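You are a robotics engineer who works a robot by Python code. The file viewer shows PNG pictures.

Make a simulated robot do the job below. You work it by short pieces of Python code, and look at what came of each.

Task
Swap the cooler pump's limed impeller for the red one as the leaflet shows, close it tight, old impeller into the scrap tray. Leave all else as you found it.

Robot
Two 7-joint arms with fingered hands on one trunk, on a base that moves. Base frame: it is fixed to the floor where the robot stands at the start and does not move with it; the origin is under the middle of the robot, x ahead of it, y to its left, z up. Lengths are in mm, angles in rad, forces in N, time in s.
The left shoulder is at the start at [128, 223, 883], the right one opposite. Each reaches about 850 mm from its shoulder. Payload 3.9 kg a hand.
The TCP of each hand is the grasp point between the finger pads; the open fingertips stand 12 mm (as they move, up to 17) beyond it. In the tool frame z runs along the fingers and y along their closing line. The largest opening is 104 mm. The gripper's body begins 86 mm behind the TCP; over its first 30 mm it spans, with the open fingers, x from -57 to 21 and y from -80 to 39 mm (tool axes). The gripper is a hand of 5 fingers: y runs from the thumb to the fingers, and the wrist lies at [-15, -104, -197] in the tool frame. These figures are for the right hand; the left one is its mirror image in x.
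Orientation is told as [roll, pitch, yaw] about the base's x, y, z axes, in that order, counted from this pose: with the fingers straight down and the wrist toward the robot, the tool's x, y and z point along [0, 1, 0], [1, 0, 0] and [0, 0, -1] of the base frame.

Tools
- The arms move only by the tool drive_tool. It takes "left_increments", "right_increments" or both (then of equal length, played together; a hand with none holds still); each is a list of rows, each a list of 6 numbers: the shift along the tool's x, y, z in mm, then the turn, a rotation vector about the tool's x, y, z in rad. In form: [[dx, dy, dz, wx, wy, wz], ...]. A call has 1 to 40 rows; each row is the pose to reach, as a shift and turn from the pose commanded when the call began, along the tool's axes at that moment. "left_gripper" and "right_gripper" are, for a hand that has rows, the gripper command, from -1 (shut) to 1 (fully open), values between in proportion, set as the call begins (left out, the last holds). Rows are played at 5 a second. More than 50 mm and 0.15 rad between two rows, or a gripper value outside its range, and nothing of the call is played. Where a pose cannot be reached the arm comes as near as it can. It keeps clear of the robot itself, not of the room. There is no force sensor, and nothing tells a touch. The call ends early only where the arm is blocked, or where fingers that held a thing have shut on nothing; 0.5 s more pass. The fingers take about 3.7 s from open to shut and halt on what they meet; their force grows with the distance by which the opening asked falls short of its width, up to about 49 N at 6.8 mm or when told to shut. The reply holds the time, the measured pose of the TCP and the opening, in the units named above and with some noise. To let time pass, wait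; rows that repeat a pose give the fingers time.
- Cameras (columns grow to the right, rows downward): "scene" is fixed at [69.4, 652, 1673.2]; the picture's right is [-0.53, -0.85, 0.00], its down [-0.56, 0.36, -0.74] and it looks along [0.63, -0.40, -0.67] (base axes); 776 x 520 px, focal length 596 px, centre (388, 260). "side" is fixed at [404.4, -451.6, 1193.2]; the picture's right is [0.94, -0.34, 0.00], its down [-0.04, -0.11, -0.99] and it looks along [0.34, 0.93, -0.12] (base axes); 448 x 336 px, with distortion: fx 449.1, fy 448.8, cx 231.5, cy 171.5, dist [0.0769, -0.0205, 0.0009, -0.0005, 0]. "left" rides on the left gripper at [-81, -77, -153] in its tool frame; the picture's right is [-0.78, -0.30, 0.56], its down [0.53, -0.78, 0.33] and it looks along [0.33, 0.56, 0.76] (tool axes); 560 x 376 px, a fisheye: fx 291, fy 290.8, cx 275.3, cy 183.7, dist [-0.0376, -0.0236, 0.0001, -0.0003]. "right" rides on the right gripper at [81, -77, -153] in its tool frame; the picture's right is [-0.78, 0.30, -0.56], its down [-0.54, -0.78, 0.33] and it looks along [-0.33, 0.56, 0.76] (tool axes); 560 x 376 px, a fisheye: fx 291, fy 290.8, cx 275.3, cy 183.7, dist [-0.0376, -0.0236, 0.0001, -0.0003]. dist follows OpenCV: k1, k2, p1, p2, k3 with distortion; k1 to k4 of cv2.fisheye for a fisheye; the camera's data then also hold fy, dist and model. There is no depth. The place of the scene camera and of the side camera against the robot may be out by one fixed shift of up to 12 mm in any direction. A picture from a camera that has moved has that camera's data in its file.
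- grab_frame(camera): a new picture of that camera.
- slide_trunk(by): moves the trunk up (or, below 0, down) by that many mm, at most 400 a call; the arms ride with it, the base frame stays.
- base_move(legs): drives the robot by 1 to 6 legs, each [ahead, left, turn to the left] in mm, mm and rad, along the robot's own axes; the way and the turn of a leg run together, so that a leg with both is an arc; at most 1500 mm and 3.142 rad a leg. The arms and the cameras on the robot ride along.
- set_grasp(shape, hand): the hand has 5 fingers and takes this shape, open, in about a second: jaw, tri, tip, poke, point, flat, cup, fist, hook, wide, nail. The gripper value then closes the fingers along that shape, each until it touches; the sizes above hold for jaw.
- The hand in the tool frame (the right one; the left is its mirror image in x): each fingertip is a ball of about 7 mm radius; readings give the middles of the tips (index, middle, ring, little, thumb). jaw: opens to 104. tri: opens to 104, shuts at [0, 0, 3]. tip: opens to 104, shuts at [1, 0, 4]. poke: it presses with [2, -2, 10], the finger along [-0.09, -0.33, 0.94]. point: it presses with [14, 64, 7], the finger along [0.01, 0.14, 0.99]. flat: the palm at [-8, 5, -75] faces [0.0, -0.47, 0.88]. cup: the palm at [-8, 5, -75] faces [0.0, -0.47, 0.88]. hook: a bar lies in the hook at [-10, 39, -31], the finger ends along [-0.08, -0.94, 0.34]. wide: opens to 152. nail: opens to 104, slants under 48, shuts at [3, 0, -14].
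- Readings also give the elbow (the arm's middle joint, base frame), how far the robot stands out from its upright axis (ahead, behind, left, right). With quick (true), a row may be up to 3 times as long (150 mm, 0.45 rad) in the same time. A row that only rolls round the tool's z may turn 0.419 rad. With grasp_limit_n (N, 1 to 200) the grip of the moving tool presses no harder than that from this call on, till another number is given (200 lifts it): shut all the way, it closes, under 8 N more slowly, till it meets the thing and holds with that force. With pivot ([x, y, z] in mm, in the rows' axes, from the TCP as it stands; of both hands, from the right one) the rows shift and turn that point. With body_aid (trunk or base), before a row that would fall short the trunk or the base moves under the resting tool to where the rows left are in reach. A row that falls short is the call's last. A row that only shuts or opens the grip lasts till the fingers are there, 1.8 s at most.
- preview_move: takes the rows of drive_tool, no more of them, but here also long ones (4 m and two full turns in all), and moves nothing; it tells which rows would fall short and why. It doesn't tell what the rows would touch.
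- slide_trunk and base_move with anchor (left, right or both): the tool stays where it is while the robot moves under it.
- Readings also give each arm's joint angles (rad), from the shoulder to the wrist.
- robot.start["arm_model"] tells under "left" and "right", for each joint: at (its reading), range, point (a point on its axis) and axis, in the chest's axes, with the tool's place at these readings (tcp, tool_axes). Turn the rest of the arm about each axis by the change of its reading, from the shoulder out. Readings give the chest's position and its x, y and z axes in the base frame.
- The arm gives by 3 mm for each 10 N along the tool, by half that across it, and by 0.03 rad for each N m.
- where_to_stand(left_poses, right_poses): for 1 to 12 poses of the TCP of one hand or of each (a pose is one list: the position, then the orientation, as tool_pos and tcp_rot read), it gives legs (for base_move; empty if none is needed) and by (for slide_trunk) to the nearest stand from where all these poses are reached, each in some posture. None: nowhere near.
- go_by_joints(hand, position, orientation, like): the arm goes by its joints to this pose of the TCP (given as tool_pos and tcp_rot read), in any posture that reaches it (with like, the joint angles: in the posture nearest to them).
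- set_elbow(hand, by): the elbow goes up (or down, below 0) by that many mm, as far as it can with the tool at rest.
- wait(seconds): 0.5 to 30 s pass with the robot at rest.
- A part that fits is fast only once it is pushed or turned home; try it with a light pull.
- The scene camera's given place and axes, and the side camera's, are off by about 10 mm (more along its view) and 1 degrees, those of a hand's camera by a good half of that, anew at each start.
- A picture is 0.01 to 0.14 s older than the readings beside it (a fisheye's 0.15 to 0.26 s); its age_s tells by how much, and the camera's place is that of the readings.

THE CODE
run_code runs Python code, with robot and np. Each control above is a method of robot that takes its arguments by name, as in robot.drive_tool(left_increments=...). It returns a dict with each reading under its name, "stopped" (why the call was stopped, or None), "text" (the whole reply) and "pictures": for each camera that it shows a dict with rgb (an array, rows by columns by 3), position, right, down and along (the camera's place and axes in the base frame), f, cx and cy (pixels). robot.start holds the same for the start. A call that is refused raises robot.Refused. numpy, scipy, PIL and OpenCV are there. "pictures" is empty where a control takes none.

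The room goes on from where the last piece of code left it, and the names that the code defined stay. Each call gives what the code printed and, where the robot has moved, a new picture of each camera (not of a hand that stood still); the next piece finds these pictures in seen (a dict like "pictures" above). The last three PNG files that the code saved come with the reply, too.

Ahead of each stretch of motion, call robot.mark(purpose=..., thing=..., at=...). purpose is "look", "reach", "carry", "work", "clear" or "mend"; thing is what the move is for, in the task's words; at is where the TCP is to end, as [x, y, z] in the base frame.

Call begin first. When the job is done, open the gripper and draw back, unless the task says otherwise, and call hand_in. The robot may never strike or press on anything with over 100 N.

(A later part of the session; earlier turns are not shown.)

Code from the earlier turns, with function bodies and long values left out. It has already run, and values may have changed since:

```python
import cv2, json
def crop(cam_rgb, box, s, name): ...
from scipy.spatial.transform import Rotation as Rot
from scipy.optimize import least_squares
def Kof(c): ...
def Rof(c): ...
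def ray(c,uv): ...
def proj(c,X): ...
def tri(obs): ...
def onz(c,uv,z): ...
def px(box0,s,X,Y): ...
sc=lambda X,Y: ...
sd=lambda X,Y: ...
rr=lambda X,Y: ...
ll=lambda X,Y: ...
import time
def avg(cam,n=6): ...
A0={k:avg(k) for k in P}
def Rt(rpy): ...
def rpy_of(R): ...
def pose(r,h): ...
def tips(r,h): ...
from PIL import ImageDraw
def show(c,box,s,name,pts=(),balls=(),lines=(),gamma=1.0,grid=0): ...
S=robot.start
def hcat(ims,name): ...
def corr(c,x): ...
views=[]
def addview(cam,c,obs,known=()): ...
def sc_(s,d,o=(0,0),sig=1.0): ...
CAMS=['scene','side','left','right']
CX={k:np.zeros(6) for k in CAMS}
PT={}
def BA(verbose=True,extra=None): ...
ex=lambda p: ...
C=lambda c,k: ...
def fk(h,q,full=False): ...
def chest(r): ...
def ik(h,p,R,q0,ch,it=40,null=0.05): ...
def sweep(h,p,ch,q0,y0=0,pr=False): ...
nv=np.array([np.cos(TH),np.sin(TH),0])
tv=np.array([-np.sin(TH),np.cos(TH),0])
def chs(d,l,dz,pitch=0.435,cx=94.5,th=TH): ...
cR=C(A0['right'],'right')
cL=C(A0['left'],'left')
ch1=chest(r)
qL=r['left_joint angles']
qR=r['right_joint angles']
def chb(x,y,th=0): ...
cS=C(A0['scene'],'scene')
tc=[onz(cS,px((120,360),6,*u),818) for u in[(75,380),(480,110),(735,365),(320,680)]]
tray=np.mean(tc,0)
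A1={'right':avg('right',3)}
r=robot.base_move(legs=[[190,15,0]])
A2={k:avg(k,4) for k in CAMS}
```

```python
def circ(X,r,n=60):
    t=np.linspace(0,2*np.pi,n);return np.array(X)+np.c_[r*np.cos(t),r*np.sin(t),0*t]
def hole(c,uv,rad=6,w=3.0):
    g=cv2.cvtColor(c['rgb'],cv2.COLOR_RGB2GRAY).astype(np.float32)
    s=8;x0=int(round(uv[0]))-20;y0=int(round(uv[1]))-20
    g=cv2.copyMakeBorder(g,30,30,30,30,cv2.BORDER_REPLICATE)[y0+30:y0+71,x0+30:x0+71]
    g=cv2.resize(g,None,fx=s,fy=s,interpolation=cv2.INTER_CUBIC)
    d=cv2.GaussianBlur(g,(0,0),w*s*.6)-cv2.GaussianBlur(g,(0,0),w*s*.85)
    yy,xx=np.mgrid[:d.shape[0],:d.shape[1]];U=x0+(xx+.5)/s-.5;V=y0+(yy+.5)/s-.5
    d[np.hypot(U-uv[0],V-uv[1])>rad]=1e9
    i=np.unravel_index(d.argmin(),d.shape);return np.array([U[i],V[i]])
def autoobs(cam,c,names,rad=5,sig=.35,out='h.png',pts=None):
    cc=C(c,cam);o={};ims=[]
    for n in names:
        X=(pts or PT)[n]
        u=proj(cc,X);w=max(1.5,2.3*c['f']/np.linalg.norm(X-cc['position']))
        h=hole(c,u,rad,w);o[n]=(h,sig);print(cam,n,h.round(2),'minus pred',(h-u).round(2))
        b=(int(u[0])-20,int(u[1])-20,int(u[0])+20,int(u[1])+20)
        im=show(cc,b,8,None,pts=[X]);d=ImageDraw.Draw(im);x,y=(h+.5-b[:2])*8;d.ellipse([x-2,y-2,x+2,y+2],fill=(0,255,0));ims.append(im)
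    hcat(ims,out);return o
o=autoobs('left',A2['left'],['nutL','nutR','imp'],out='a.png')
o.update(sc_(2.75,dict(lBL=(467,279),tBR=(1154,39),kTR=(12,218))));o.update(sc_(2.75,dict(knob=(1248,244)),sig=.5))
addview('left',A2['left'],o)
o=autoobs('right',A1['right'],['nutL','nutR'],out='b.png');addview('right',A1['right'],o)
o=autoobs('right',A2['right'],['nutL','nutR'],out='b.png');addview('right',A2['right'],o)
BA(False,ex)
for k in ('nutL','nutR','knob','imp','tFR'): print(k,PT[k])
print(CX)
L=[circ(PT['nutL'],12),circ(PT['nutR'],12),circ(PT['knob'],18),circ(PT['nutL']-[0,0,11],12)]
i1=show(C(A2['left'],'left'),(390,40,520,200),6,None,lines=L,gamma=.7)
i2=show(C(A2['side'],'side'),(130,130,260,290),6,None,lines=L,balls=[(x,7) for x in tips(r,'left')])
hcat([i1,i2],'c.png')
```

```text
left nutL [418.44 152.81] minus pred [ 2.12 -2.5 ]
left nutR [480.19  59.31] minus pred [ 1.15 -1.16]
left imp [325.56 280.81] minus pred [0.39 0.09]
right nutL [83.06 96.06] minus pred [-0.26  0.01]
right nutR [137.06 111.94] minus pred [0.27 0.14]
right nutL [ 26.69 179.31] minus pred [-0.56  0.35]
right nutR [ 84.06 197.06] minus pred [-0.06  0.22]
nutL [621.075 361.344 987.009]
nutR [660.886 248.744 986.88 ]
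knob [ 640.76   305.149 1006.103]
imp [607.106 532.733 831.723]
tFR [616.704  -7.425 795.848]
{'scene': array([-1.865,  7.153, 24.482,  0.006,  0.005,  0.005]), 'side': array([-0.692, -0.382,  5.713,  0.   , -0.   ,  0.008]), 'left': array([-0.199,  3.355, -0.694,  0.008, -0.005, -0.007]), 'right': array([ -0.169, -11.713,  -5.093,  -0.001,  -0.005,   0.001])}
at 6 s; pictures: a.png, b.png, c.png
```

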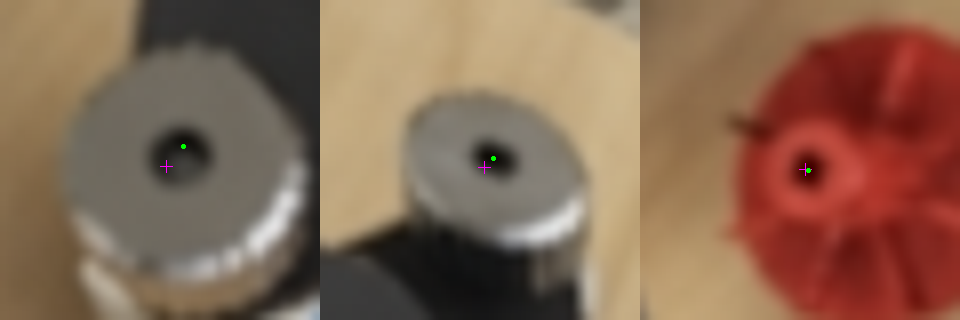

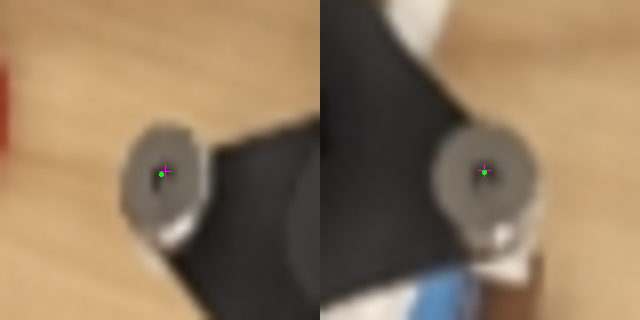

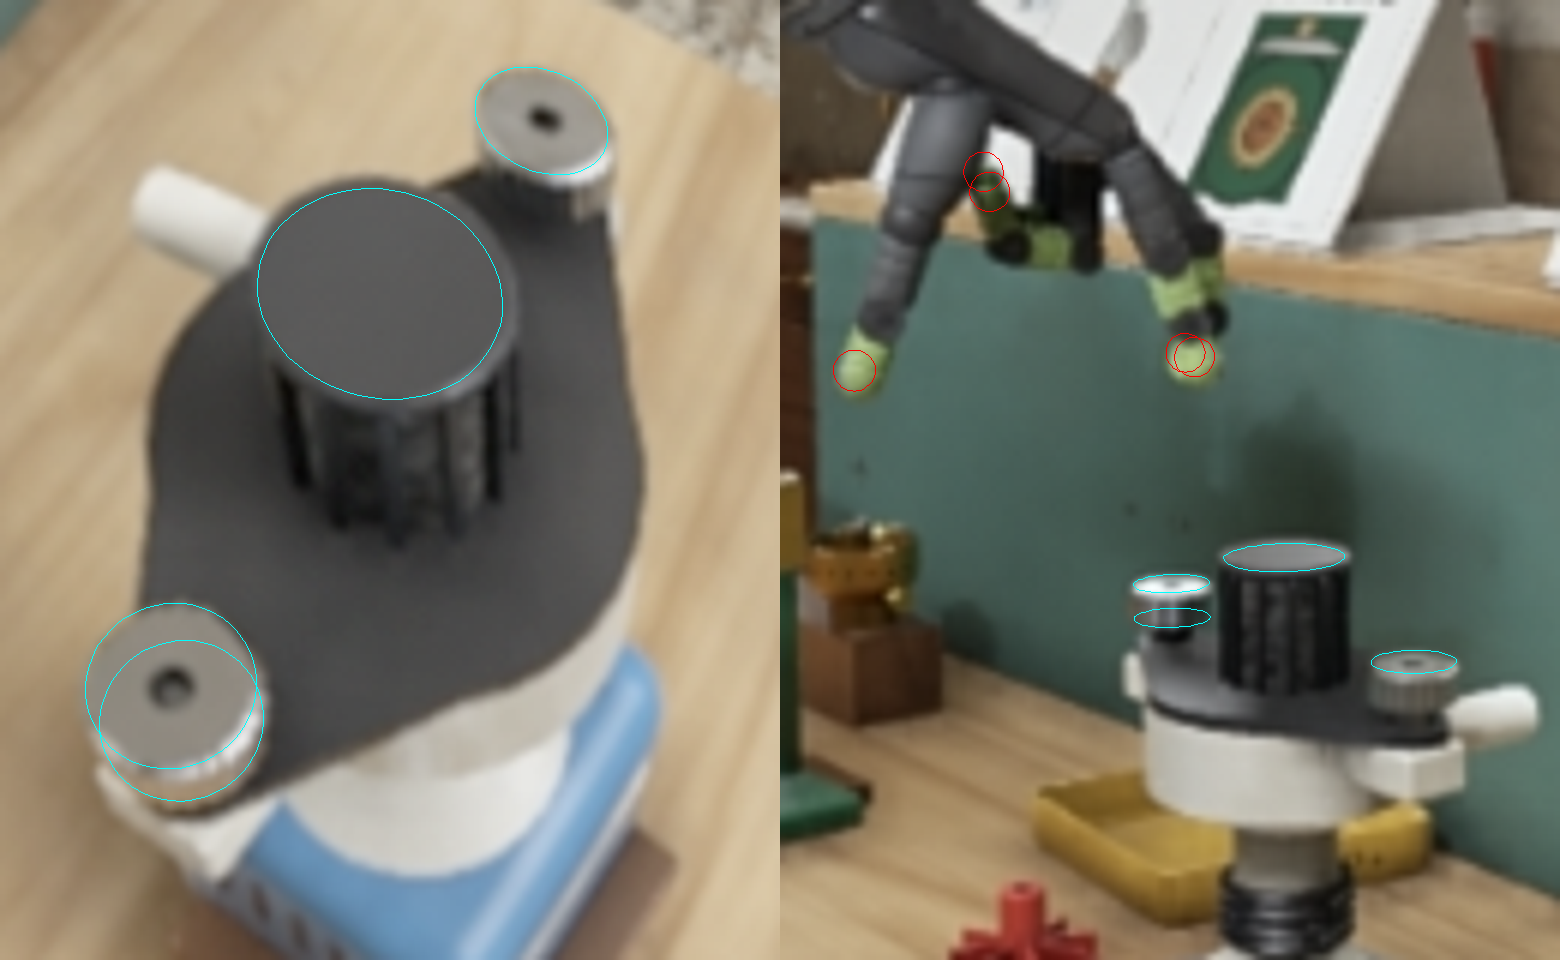

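```python
views[4]['obs']['nutL']=(px((390,40),6,172,687),.35)
views[3]['known']+=[(tips(r,'left')[4],px((130,130),6,856-780,374),1),(tips(r,'left')[1],px((130,130),6,1197-780,361),1)]
BA(False,ex);print(PT['nutL'],PT['nutR'])
CMD={h:pose(r,h) for h in('left','right')}
CMD['left']=(np.array([601.3,473.3,1043.6]),Rt([0,.003,0]))
LOG=[]
def G(w): return float(np.clip(w/52.-1,-1,1))
def rows_of(h,poses):
    p0,R0_=CMD[h]
    return [[*map(float,R0_.T@(p-p0)),*map(float,Rot.from_matrix(R0_.T@R).as_rotvec())] for p,R in poses]
def play(poses,h='left',grip=None,quiet=False,**kw):
    global r
    a={h+'_increments':rows_of(h,poses)}
    if grip is not None: a[h+'_gripper']=grip
    r=robot.drive_tool(**a,**kw)
    CMD[h]=(np.array(poses[-1][0],float),poses[-1][1])
    p,R=pose(r,h);dp=p-CMD[h][0];dr=Rot.from_matrix(R@CMD[h][1].T).as_rotvec()
    LOG.append((h,CMD[h],{k:v for k,v in r.items() if k!='pictures'}))
    print('t',r['t'],'pos',p,'rot',r[h+'_tcp_rot'],'err',dp.round(1),dr.round(3),'open',r[h+'_opening'],'STOP '+str(r['stopped']) if r['stopped'] else '')
    if not quiet:
        f=r[h+'_fingertips'];print('   tips',f[0],f[1],f[4],'q',r[h+'_joint angles'])
    if r['stopped']: print(r['text'])
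    return r
def path(wps,h='left',v=35,w=.13,blend=25,nmin=2):
    P_=[CMD[h][0]]+[np.array(p,float) for p,_ in wps]
    Rs=[CMD[h][1]]+[R if np.ndim(R)==2 else Rt([0,0,R]) for _,R in wps]
    from scipy.spatial.transform import Slerp
    cost=[max(np.linalg.norm(P_[i+1]-P_[i])/v,Rot.from_matrix(Rs[i].T@Rs[i+1]).magnitude()/w,1e-3) for i in range(len(wps))]
    T=np.r_[0,np.cumsum(cost)];sl=Slerp(T,Rot.from_matrix(np.array(Rs)));P_=np.array(P_)
    n=max(nmin,int(np.ceil(T[-1]+2)));sp=np.ones(n)
    for i,a in enumerate((.35,.7)):
        if i<n: sp[i]=min(sp[i],a);sp[-1-i]=min(sp[-1-i],a)
    s=np.minimum(np.cumsum(sp)/sp.sum()*T[-1],T[-1])
    def pos(t):
        for i in range(1,len(P_)-1):
            l0=np.linalg.norm(P_[i]-P_[i-1]);l1=np.linalg.norm(P_[i+1]-P_[i])
            if min(l0,l1)<1e-6 or blend==0: continue
            a=min(blend/l0,.5);b=min(blend/l1,.5);ta=T[i]-a*cost[i-1];tb=T[i]+b*cost[i]
            if ta<t<tb:
                u=(t-ta)/(tb-ta);return (1-u)**2*(P_[i]+a*(P_[i-1]-P_[i]))+2*u*(1-u)*P_[i]+u*u*(P_[i]+b*(P_[i+1]-P_[i]))
        return np.array([np.interp(t,T,P_[:,k]) for k in range(3)])
    return [(pos(t),sl(t).as_matrix()) for t in s]
def prev(poses,h='left'): print(robot.preview_move(**{h+'_increments':rows_of(h,poses)})['text'])
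pre=path([(PT['nutL']+[0,0,30],-.36)])
prev(pre+[(PT['nutL'],Rt([0,0,y])) for y in np.arange(-.36,2.5,.2)])
play(pre,grip=G(42))
A3={k:avg(k,4) for k in ('left','side','scene')}
o=autoobs('left',A3['left'],['nutL','nutR'],out='a.png')
L=[circ(PT['nutL'],13),circ(PT['nutR'],13),circ(PT['knob'],19.5)]
Bs=[(x,7) for x in tips(r,'left')[[0,1,4]]]
hcat([show(C(A3['left'],'left'),(230,120,380,310),5,None,lines=L,balls=Bs),show(C(A3['side'],'side'),(150,150,260,270),8,None,lines=L,balls=Bs)],'b.png')
```

```text
[620.216 361.849 987.808] [660.334 249.242 987.692]
every row is in reach
left fingertips at the last pose, as now bent (base frame): [[581.0, 404.0, 987.0], [569.0, 392.0, 986.0], [609.0, 337.0, 1045.0], [602.0, 328.0, 1052.0], [666.0, 322.0, 988.0]]
t 8.8 pos [ 618.8  361.4 1021.4] rot [0.0, -0.003, -0.358] err [-1.4 -0.4  3.6] [-0.001 -0.003  0.002] open 41.9 
   tips [-8.8, 27.9, 3.9] [8.6, 27.9, 4.5] [0.1, -29.0, 3.0] q [0.101, 1.868, 0.269, 2.058, 1.815, -1.009, 0.22]
left nutL [295.31 239.44] minus pred [-2.83 -4.1 ]
left nutR [352.44 103.56] minus pred [-3.57 -3.08]
at 9 s; pictures: scene, left, side, a.png, b.png
```

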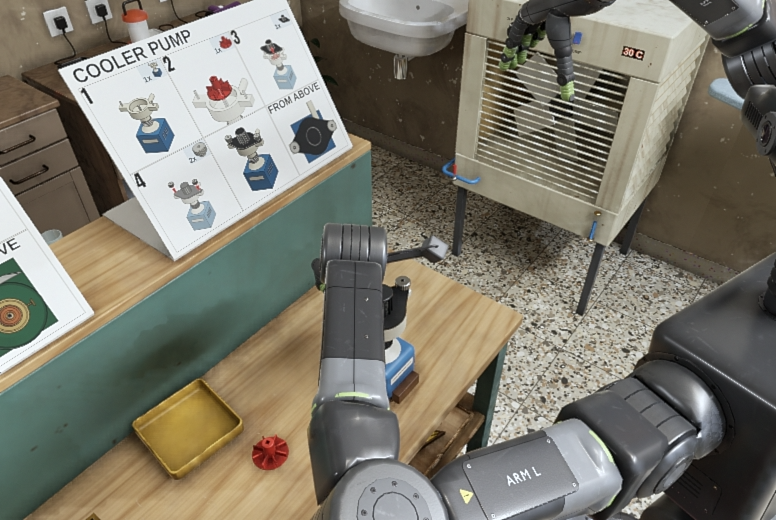

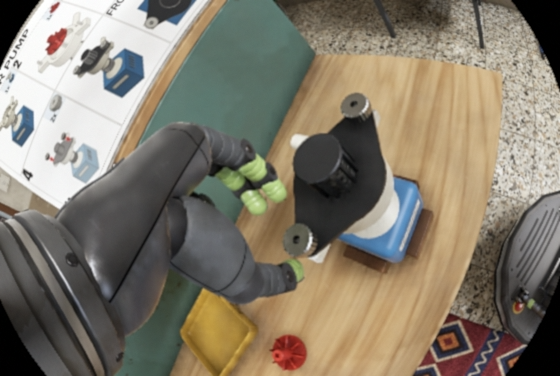

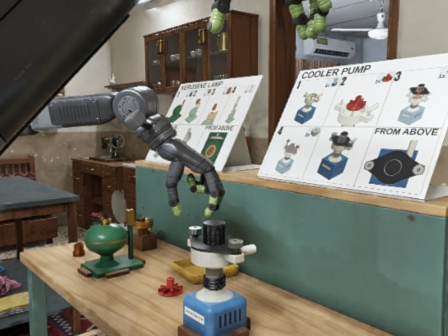

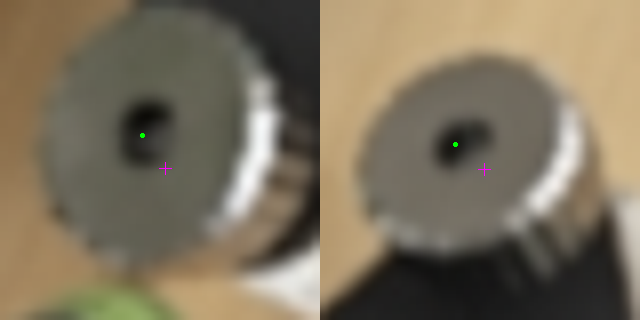

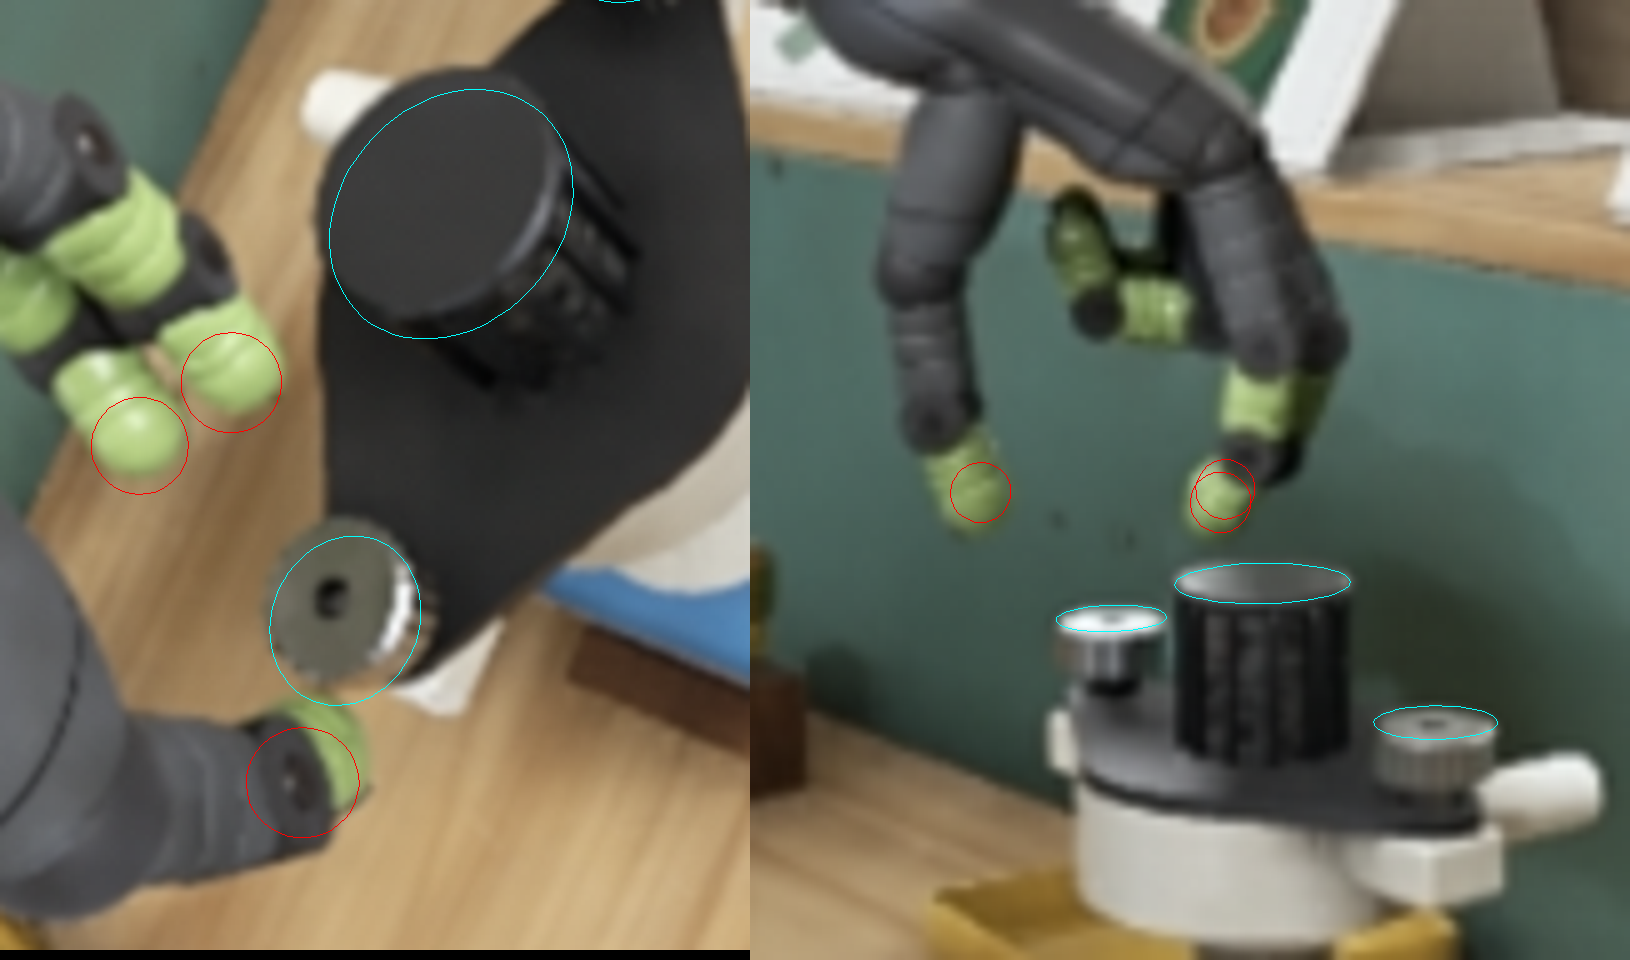

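```python
o=sc_(5,dict(nutL=(332,598),knob=(439,195)),(230,120),.4)
o['nutR']=(px((336,86),8,463-320,143),.4)
o.update(sc_(1,dict(tFR=(501,71),tBR=(316.5,54))))
o.update(autoobs('left',A3['left'],['imp'],out='a.png'))
tl=tips(r,'left')
addview('left',A3['left'],o,[(tl[1],px((230,120),5,138,431),1),(tl[0],px((230,120),5,232,370),1)])
views[3]['known']+=[(tl[4],px((150,150),8,973-750,503),1),(tl[1],px((150,150),8,1216-750,503),1)]
BA(True,ex)
print(A3['left']['position'],r['pictures']['left']['position'] if 'left' in r['pictures'] else None, seen['left']['position'])
p,R=pose(r,'left');print(R.T@(A3['left']['position']-p), R.T@Rof(A3['left']))
print(r['text'])
x=robot.preview_move(left_increments=[[0,0,0,0,0,0]]);print({k:v for k,v in x.items()});print(tl)
```

```text
left imp [276.69 355.31] minus pred [-1.42 -1.65]
cap [418.5 890.8 839.8] [2.3 9.9 5.4]
cblue [1226.9 -725.6 1001.7] [27.8 30.3 13.4]
cdisp [1089.9 -804.5  988.6] [29.  39.  16.4]
cknob [1400.  -643.5  994.7] [27.9 24.2 11.9]
drain [2093.9 -694.9  563.8] [56.1 33.2 27.6]
gTR [ 974.3  119.2 1031.4] [2.9 1.6 2.1]
imp [607.3 532.8 833.7] [1.  1.1 1.4]
kBR [ 780.3  684.5 1051.9] [2.4 1.8 1.6]
kTR [ 919.7  732.9 1312.8] [5.2 4.7 2.4]
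knob [ 640.8  305.5 1007.7] [0.8 0.5 0.9]
lBL [ 830.1  555.  1052.4] [2.3 1.5 1.5]
lBR [ 971.3  161.2 1052.9] [2.8 1.9 1.6]
lTL [ 970.3  606.2 1315.3] [3.7 2.  2.1]
nutL [621.1 361.7 988.8] [0.7 0.5 0.9]
nutR [661.5 249.2 988.8] [0.8 0.6 0.9]
stain [ 955.3  171.7 1022.2] [2.8 1.6 2. ]
tBR [977.4 118.8 798.3] [4.7 2.4 3.9]
tFR [619.4  -8.3 798.2] [2.3 2.6 3.8]
0 scene tFR(0.0,-1.2) tBR(0.1,-0.4) lBL(-0.2,0.3) lTL(-0.0,0.2) lBR(-0.1,0.5) kBR(0.1,-0.7) stain(-0.0,0.9) gTR(-0.1,-1.1) cknob(-0.2,0.1) cblue(-0.0,0.0) cdisp(0.0,-0.0) drain(-0.0,0.0) nutL(-0.1,-0.0) nutR(0.4,-0.0) knob(-0.1,0.2) imp(-0.0,-0.0) k(-0.5,0.5) k(0.7,0.1)
1 right tFR(0.5,0.2) tBR(-0.0,0.6) stain(0.1,0.2) gTR(0.1,0.0) cknob(0.3,0.1) cblue(0.1,0.0) cdisp(-0.0,-0.0) drain(0.0,-0.0) nutL(0.0,-0.3) nutR(0.4,-0.4) knob(-0.0,0.3) imp(-0.3,0.0) k(0.0,-0.2) k(-0.1,0.1) k(-1.0,-1.0) k(-0.5,0.4)
2 left tFR(-0.2,-0.7) lBL(-0.0,-0.2) kBR(-0.8,-0.2) kTR(-0.2,-0.7) cap(0.0,0.1) nutL(0.5,-0.5) knob(-0.0,0.1) imp(-0.2,-0.1) k(-0.9,-1.1) k(-0.0,0.3) k(1.0,0.7) k(1.0,0.4)
3 side lBL(-0.2,0.1) lTL(0.1,-0.3) lBR(0.2,0.5) kBR(-0.9,0.5) kTR(0.2,0.2) stain(0.4,-0.7) cap(0.1,-0.0) gTR(-0.5,0.8) nutL(-0.0,-0.0) nutR(0.1,-0.3) knob(-0.1,0.4) imp(0.1,0.1) k(0.3,0.2) k(-0.0,0.2) k(-0.1,-0.2) k(-1.0,-0.1) k(0.0,0.1) k(-1.6,-0.4) k(0.7,-0.8) k(0.8,-1.1)
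4 left nutL(-0.3,-0.1) nutR(-0.2,-0.1) imp(0.0,0.1) lBL(0.0,-0.2) tBR(0.0,-0.3) kTR(0.0,0.5) knob(-0.2,-0.3)
5 right nutL(0.1,0.1) nutR(-0.2,-0.1)
6 right nutL(0.1,0.0) nutR(-0.1,0.0)
7 left nutL(0.3,0.8) knob(-0.2,-0.3) nutR(0.6,0.3) tFR(0.3,2.7) tBR(-0.2,0.7) imp(0.1,-0.1) k(-0.3,0.4) k(-0.8,-0.0)
scene [-0.  10.7 23.5] [11.1  2.3  5.5] [3.5 3.  2.3] [3.3 3.7 2.2]
side [ 0.9 -0.   5.8] [ 3.2 -2.9  2.4] [2.  1.7 2.7] [2.2 2.4 3.1]
left [ 0.6  3.5 -2.1] [  8.3  -8.8 -10.6] [0.7 0.7 0.9] [2.6 2.9 2. ]
right [ -0.5 -11.   -6.3] [ 2.8 -3.2  1.8] [0.9 1.1 1.3] [3.1 2.5 1.8]
[ 518.1  310.9 1173.5] None [ 518.1  310.9 1173.5]
[ -82.584  -76.164 -152.329] [[-0.776  0.534  0.336]
 [-0.294 -0.778  0.555]
 [ 0.558  0.332  0.761]]
t: 8.8
left_tool_pos: [618.8, 361.4, 1021.4]
left_tcp_rot: [0.0, -0.003, -0.358]
left_opening: 41.9
left_shape: tri
left_fingertips: [[-8.8, 27.9, 3.9], [8.6, 27.9, 4.5], [25.7, -7.4, -55.3], [35.9, -7.5, -61.6], [0.1, -29.0, 3.0]]
left_joint angles: [0.101, 1.868, 0.269, 2.058, 1.815, -1.009, 0.22]
left_elbow: [257.0, 548.9, 1191.5]
right_tool_pos: [626.3, 58.2, 1299.7]
right_tcp_rot: [0.002, 0.004, 0.002]
right_opening: 103.8
right_shape: jaw
right_fingertips: [[6.0, 58.0, 2.5], [-11.1, 59.4, 4.4], [-28.1, 59.2, -0.4], [-42.9, 57.1, -18.7], [0.5, -58.4, 1.8]]
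right_joint angles: [2.501, 0.047, -1.304, 1.105, -1.539, 1.888, -2.054]
right_elbow: [457.3, -203.1, 1332.2]
left joints allow a turn about the tool's z of: [2.967, -2.793]
trunk travel left (down, up): [-211.0, 181.0]
robot x, y, heading: [193.9, 12.6, -0.001]
stands out: [511.0, 411.0, 613.0, 291.0]
chest position: [197.2, 17.0, 1093.8]
chest axes: [[0.9929, -0.0001, -0.1189], [-0.0002, 1.0, -0.0021], [0.1189, 0.0021, 0.9929]]
{'stopped': None, 'text': 'every row is in reach\nleft fingertips at the last pose, as now bent (base frame): [[643.0, 342.0, 1016.0], [649.0, 359.0, 1016.0], [622.0, 387.0, 1075.0], [625.0, 397.0, 1082.0], [592.0, 371.0, 1017.0]]', 'every row is in reach': '', 'left fingertips at the last pose, as now bent (base frame)': [[643.0, 342.0, 1016.0], [649.0, 359.0, 1016.0], [622.0, 387.0, 1075.0], [625.0, 397.0, 1082.0], [592.0, 371.0, 1017.0]], 'pictures': {}}
[[ 641.858  343.378 1017.584]
 [ 647.957  359.674 1016.984]
 [ 620.719  388.122 1076.678]
 [ 624.182  397.717 1082.977]
 [ 591.682  371.652 1018.313]]
at 9 s; pictures: scene, side, a.png
```

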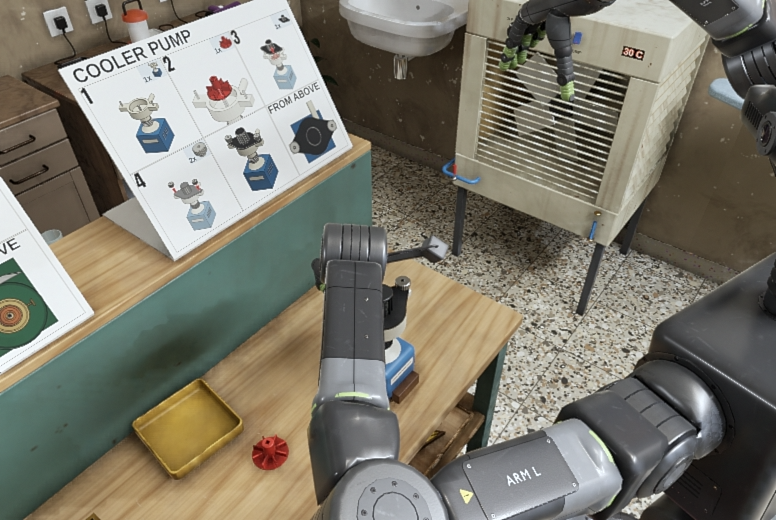

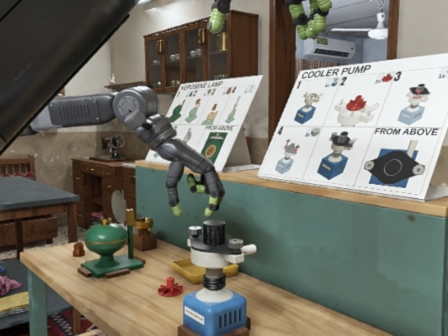

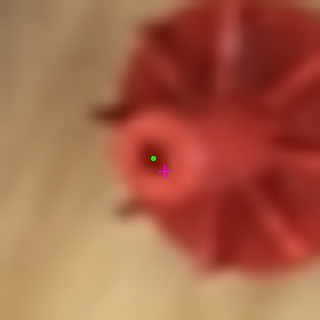

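```python
def exact_cmd(h='left',n=24,amp=.5):
    rng=np.random.default_rng(0);rows=np.c_[rng.uniform(-3,3,(n,3)),rng.uniform(-amp,amp,(n,3))];Y=[]
    for a in rows:
        x=robot.preview_move(**{h+'_increments':[list(map(float,a))]})
        Y.append([v for k,v in x.items() if 'fingertips at the last' in k][0])
    Y=np.array(Y);p0,Rc=CMD[h];f0=np.array(r[h+'_fingertips'])
    def f(x):
        R=Rot.from_rotvec(x[3:6]).as_matrix()@Rc;ft=f0+x[6:].reshape(5,3)
        return np.r_[np.concatenate([((p0+x[:3]+(a[:3]+Rot.from_rotvec(a[3:]).apply(ft))@R.T-y)/.29).ravel() for a,y in zip(rows,Y)]),x[6:]/.7]
    s=least_squares(f,np.zeros(21),x_scale='jac')
    print('cmd corr',s.x[:3],s.x[3:6]*1000,'rms',np.sqrt(np.mean(s.fun**2)),'tips corr',s.x[6:].round(1))
    return p0+s.x[:3],Rot.from_rotvec(s.x[3:6]).as_matrix()@Rc
t0=time.time();CMD['left']=exact_cmd();print(time.time()-t0,CMD['left'][0],rpy_of(CMD['left'][1]))
for c,rd in((A0['left'],S),(A3['left'],r)):
    print(c['position'],c['right'],c['down'],c['along'])
print(robot.start['text'][-1500:])
```

```text
cmd corr [-0.718 -1.186  2.346] [-2.297 -0.061  1.303] rms 0.959526596965588 tips corr [-0.1  0.2  0.2  0.5  0.1 -0.5 -0.7  0.4  0.2  0.1 -0.5 -0.4  0.   0.1  0. ]
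1.7482600212097168 [ 619.498  360.663 1020.154] [-0.002 -0.001 -0.359]
[ 332.1  377.  1196.2] [-0.296 -0.777 -0.556] [-0.777  0.534 -0.333] [ 0.555  0.334 -0.762]
[ 518.1  310.9 1173.5] [-0.546 -0.624 -0.558] [-0.541  0.772 -0.334] [ 0.64   0.12  -0.759]
t: 0.0
left_tool_pos: [410.3, 457.2, 1043.3]
left_tcp_rot: [0.0, 0.003, 0.0]
left_opening: 103.5
left_shape: jaw
left_fingertips: [[-5.3, 57.9, 2.9], [11.5, 58.6, 4.6], [27.8, 60.2, -0.2], [42.5, 56.5, -18.7], [-0.8, -58.7, 2.0]]
left_joint angles: [0.73, 1.976, 0.565, 1.583, 1.957, -1.74, 0.227]
left_elbow: [106.8, 517.7, 1020.7]
right_tool_pos: [435.5, 43.5, 1129.9]
right_tcp_rot: [0.0, 0.002, 0.002]
right_opening: 103.8
right_shape: jaw
right_fingertips: [[6.0, 58.0, 2.5], [-11.1, 59.4, 4.4], [-28.1, 59.2, -0.4], [-42.9, 57.1, -18.7], [0.5, -58.4, 1.8]]
right_joint angles: [2.95, 0.051, -1.223, 1.164, -1.417, 2.012, -1.939]
right_elbow: [313.8, -222.6, 1154.5]
trunk travel left (down, up): [-40.0, 351.0]
robot x, y, heading: [-0.3, 0.9, 0.001]
stands out: [511.0, 459.0, 591.0, 293.0]
chest position: [94.5, 2.0, 898.7]
chest axes: [[0.9068, -0.001, -0.4215], [0.0, 1.0, -0.0023], [0.4215, 0.0021, 0.9068]]
at 9 s; pictures: scene, side
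```

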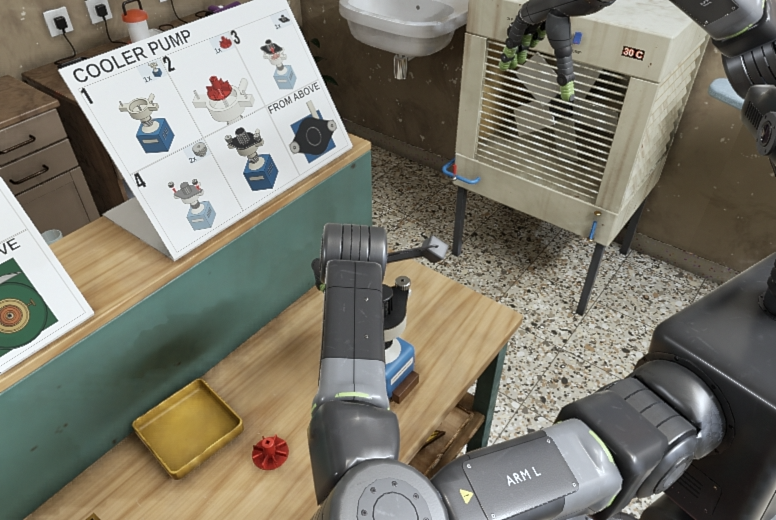

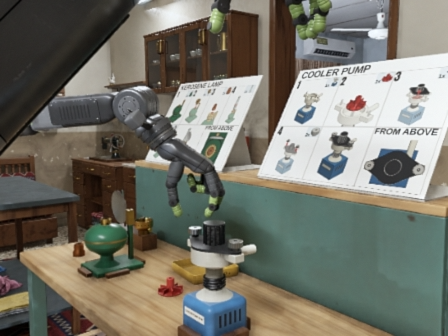

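```python
MP=np.array([-81,-77,-153.]);MR=Rt(r['left_tcp_rot']).T@Rof(A3['left'])+Rt(S['left_tcp_rot']).T@Rof(A0['left'])+Rt([0,.003,0]).T@Rof(A2['left'])
U_,_,V_=np.linalg.svd(MR);MR=U_@V_
def camtcp(c):
    R=Rof(c)@MR.T;return c['position']-R@MP,R
SN=[]
def snap(n=3,cams=('left','side')):
    a={k:avg(k,n) for k in cams};a['r']={k:v for k,v in r.items() if k!='pictures'};a['cmd']=CMD['left'];SN.append(a)
    p,R=camtcp(a['left']);print('snap',len(SN)-1,'camtcp',p.round(2),'minus cmd',(p-CMD['left'][0]).round(2),(1000*Rot.from_matrix(R@CMD['left'][1].T).as_rotvec()).round(1))
    return a
def pair(a,name,L=(),b1=(230,160,340,280),b2=(170,195,260,275),s1=6,s2=9,balls=False,gamma=1):
    Bs=[(x,7) for x in tips(a['r'],'left')[[0,1,4]]] if balls else []
    hcat([show(C(a['left'],'left'),b1,s1,None,lines=L,balls=Bs,gamma=gamma),show(C(a['side'],'side'),b2,s2,None,lines=L,balls=Bs,gamma=gamma)],name)
gL=np.array([621.1,361.7,987.0])
robot.mark(purpose='reach',thing='left cover nut',at=list(map(float,gL)))
play(path([(gL+[0,0,15],-.48),(gL,-.5)],v=12))
a=snap();pair(a,'a.png',[circ(PT['nutL'],13)])
play([CMD['left']],grip=-1)
a=snap();pair(a,'b.png',[circ(PT['nutL'],13)])
```

```text
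t 10.1 pos [621.9 362.3 987.8] rot [-0.003, -0.003, -0.499] err [0.8 0.6 0.8] [-0.004 -0.001  0.001] open 41.9 
   tips [-8.8, 27.9, 3.9] [8.6, 27.9, 4.5] [0.1, -29.0, 3.0] q [0.016, 1.81, 0.269, 2.035, 1.847, -0.96, 0.019]
snap 0 camtcp [621.53 360.55 986.37] minus cmd [ 0.43 -1.15 -0.63] [-0.9  0.9  1.2]
t 12.1 pos [621.9 360.6 987.4] rot [-0.003, -0.003, -0.499] err [ 0.8 -1.1  0.4] [-0.004 -0.001  0.001] open 12.8 
   tips [-9.2, 7.8, 2.6] [11.2, 12.6, 2.7] [-8.9, -11.6, 1.9] q [0.019, 1.806, 0.267, 2.039, 1.843, -0.96, 0.021]
snap 1 camtcp [620.   358.45 987.34] minus cmd [-1.1  -3.25  0.34] [-2.5  0.6  0.6]
at 12 s; pictures: scene, left, side, a.png, b.png
```

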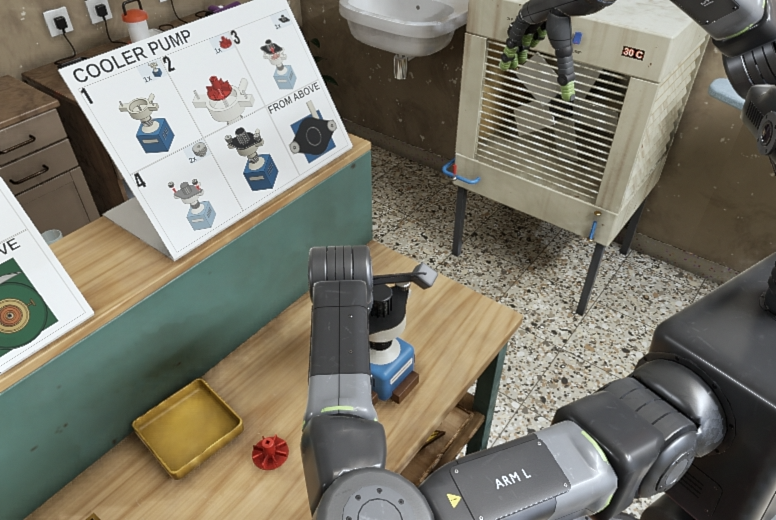

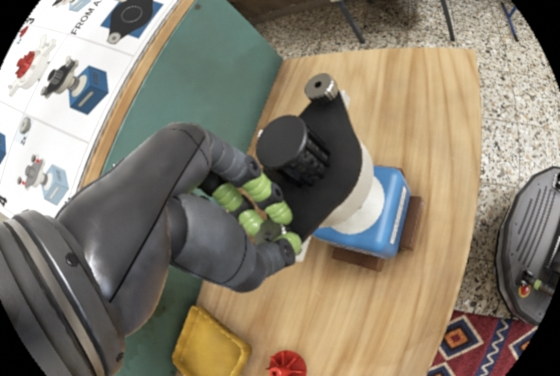

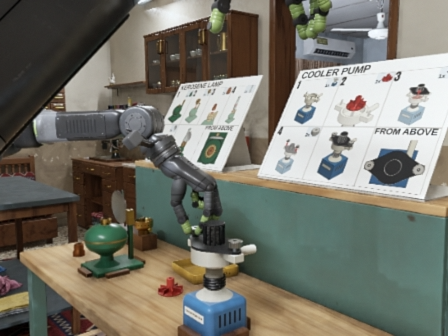

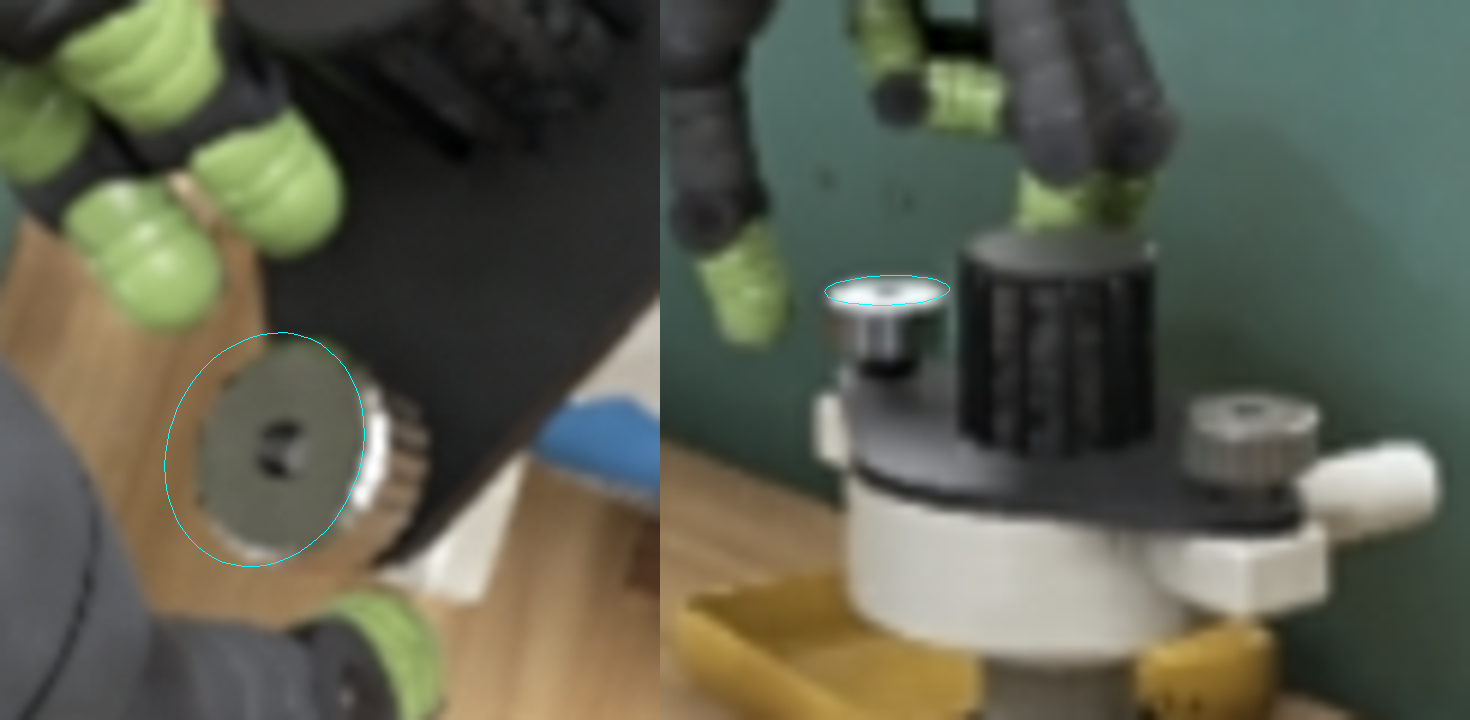

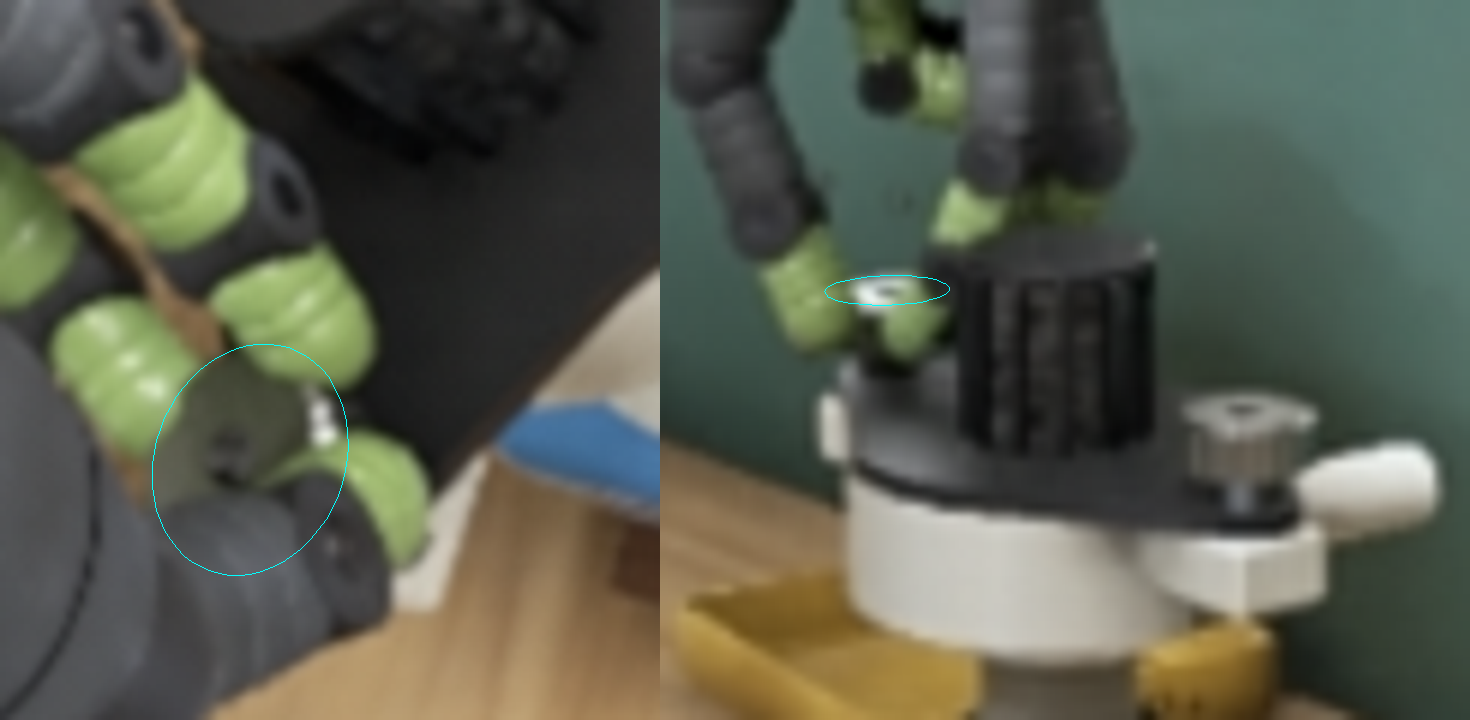

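```python
def shift(c0,c1,uv,h=8,uv1=None):
    g0=cv2.cvtColor(c0['rgb'],cv2.COLOR_RGB2GRAY).astype(np.float32);g1=cv2.cvtColor(c1['rgb'],cv2.COLOR_RGB2GRAY).astype(np.float32)
    x,y=int(round(uv[0])),int(round(uv[1]));s=10;m=6
    x1,y1=(x,y) if uv1 is None else (int(round(uv1[0])),int(round(uv1[1])))
    T=cv2.resize(g0[y-h:y+h+1,x-h:x+h+1],None,fx=s,fy=s,interpolation=cv2.INTER_CUBIC)
    I=cv2.resize(g1[y1-h-m:y1+h+m+1,x1-h-m:x1+h+m+1],None,fx=s,fy=s,interpolation=cv2.INTER_CUBIC)
    M=cv2.matchTemplate(I,T,cv2.TM_CCOEFF_NORMED);_,v,_,l=cv2.minMaxLoc(M)
    return np.array([l[0]/s-m+x1-x,l[1]/s-m+y1-y,round(v,2)])
def pumpshift():
    for cam in('side','right','scene'):
        c=avg(cam,3);out=[]
        for n,X in(('nutL',PT['nutL']),('nutR',PT['nutR']),('knob',PT['knob']),('earR',PT['nutR']-[0,0,30]-8*tv),('spout',PT['knob']+75*nv-30*tv-[0,0,50]),('label',PT['knob']-45*nv-[0,0,155])):
            try: out.append('%s%s'%(n,shift(A2[cam],c,proj(C(A2[cam],cam),X))))
            except Exception as e: pass
        print(cam,*out)
pumpshift()
```

```text
side nutL[-3.6  -0.3   0.57] nutR[-0.3  -0.1   0.94] knob[-6.   -3.4   0.48] earR[-0.4  -0.1   0.96] spout[0.   0.   0.99] label[ 0.   -0.2   0.99]
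right nutL[6.   6.   0.35] nutR[-0.2  -1.3   0.97] knob[ 0.2  -2.2   0.54] earR[-0.2  -1.2   0.94] spout[ 0.1 -0.9  1. ] label[-0.3  -1.    0.99]
scene nutL[6.   2.7  0.17] nutR[-0.3   0.1   0.51] knob[0.3  0.1  0.69] earR[-0.1   0.3   0.98] spout[-3.6   5.5   0.53] label[-0.2  -0.1   0.99]
at 12 s; pictures: none, as the robot has not moved
```

```python
play([CMD['left']]*2,grip=-1,grasp_limit_n=18)
a=snap();pair(a,'b.png',[circ(PT['nutL'],12.5)],balls=True)
```

```text
t 13.0 pos [618.6 358.9 989.6] rot [-0.003, -0.003, -0.499] err [-2.5 -2.8  2.6] [-0.004 -0.001  0.001] open 14.4 
   tips [-7.5, 2.3, 0.5] [6.9, 19.2, 3.6] [4.3, -13.5, 1.2] q [0.023, 1.806, 0.267, 2.04, 1.843, -0.962, 0.024]
snap 2 camtcp [619.7  359.81 987.3 ] minus cmd [-1.4  -1.89  0.3 ] [-2.1  1.2  0.6]
at 13 s; pictures: scene, side, b.png
```

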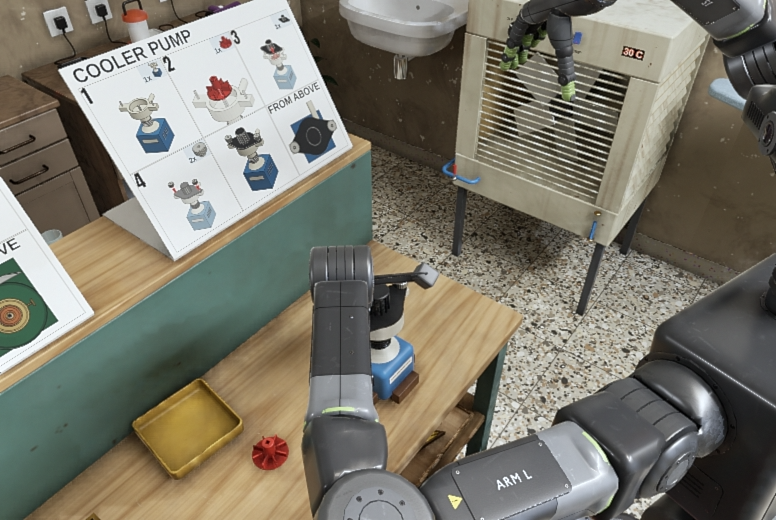

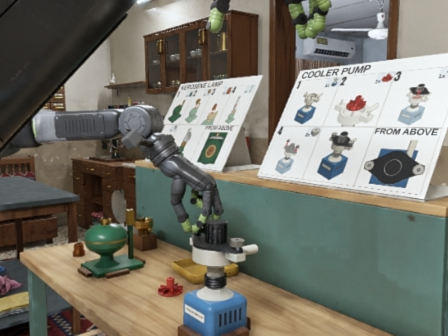

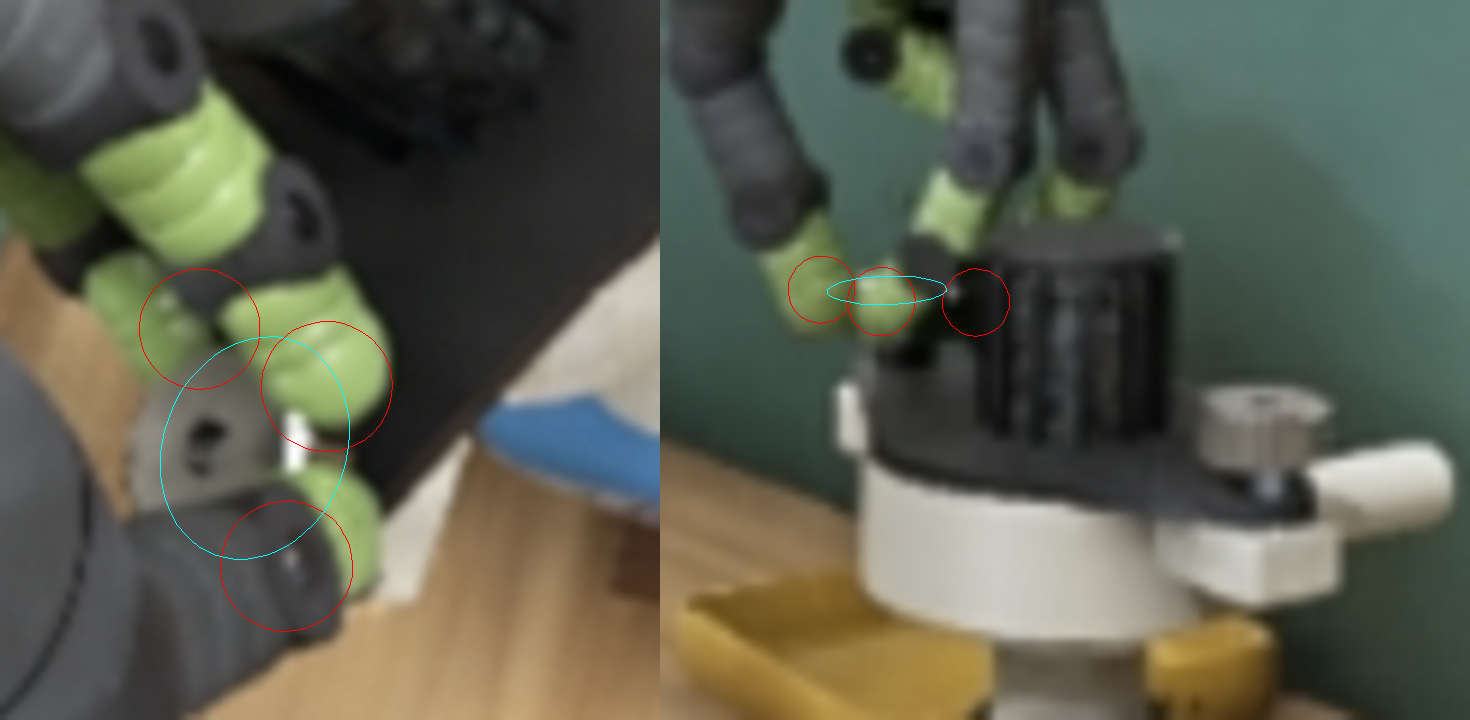

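```python
robot.mark(purpose='mend',thing='left cover nut',at=list(map(float,gL)))
play([CMD['left']],grip=G(36))
a=snap();pair(a,'b.png',[circ(PT['nutL'],12.5)],balls=True)
pumpshift()
```

```text
t 14.6 pos [621.9 362.1 987.5] rot [-0.002, -0.001, -0.496] err [0.8 0.4 0.5] [-0.002  0.     0.004] open 37.9 
   tips [-9.1, 24.7, 3.3] [8.8, 25.1, 3.7] [-0.2, -25.9, 3.2] q [0.021, 1.808, 0.267, 2.039, 1.841, -0.962, 0.023]
snap 3 camtcp [620.88 360.32 985.81] minus cmd [-0.22 -1.38 -1.19] [-1.1  2.3 -0.7]
side nutL[ 0.3  -0.2   0.94] nutR[-0.3   0.    0.92] knob[-5.1  -4.3   0.54] earR[-0.5  -0.1   0.96] spout[0.   0.   0.99] label[0.1 0.  1. ]
right nutL[ 0.2  -0.6   0.92] nutR[-0.3  -0.4   0.98] knob[-6.    6.    0.37] earR[-0.1  -0.3   0.97] spout[ 0.1 -0.1  1. ] label[ 0.3  -0.3   0.99]
scene nutL[ 6.   -2.2   0.18] nutR[-0.3   0.1   0.51] knob[-0.1   0.1   0.79] earR[-0.1   0.4   0.98] spout[-3.4   6.    0.58] label[-0.1  0.   1. ]
at 15 s; pictures: scene, left, side, b.png
```

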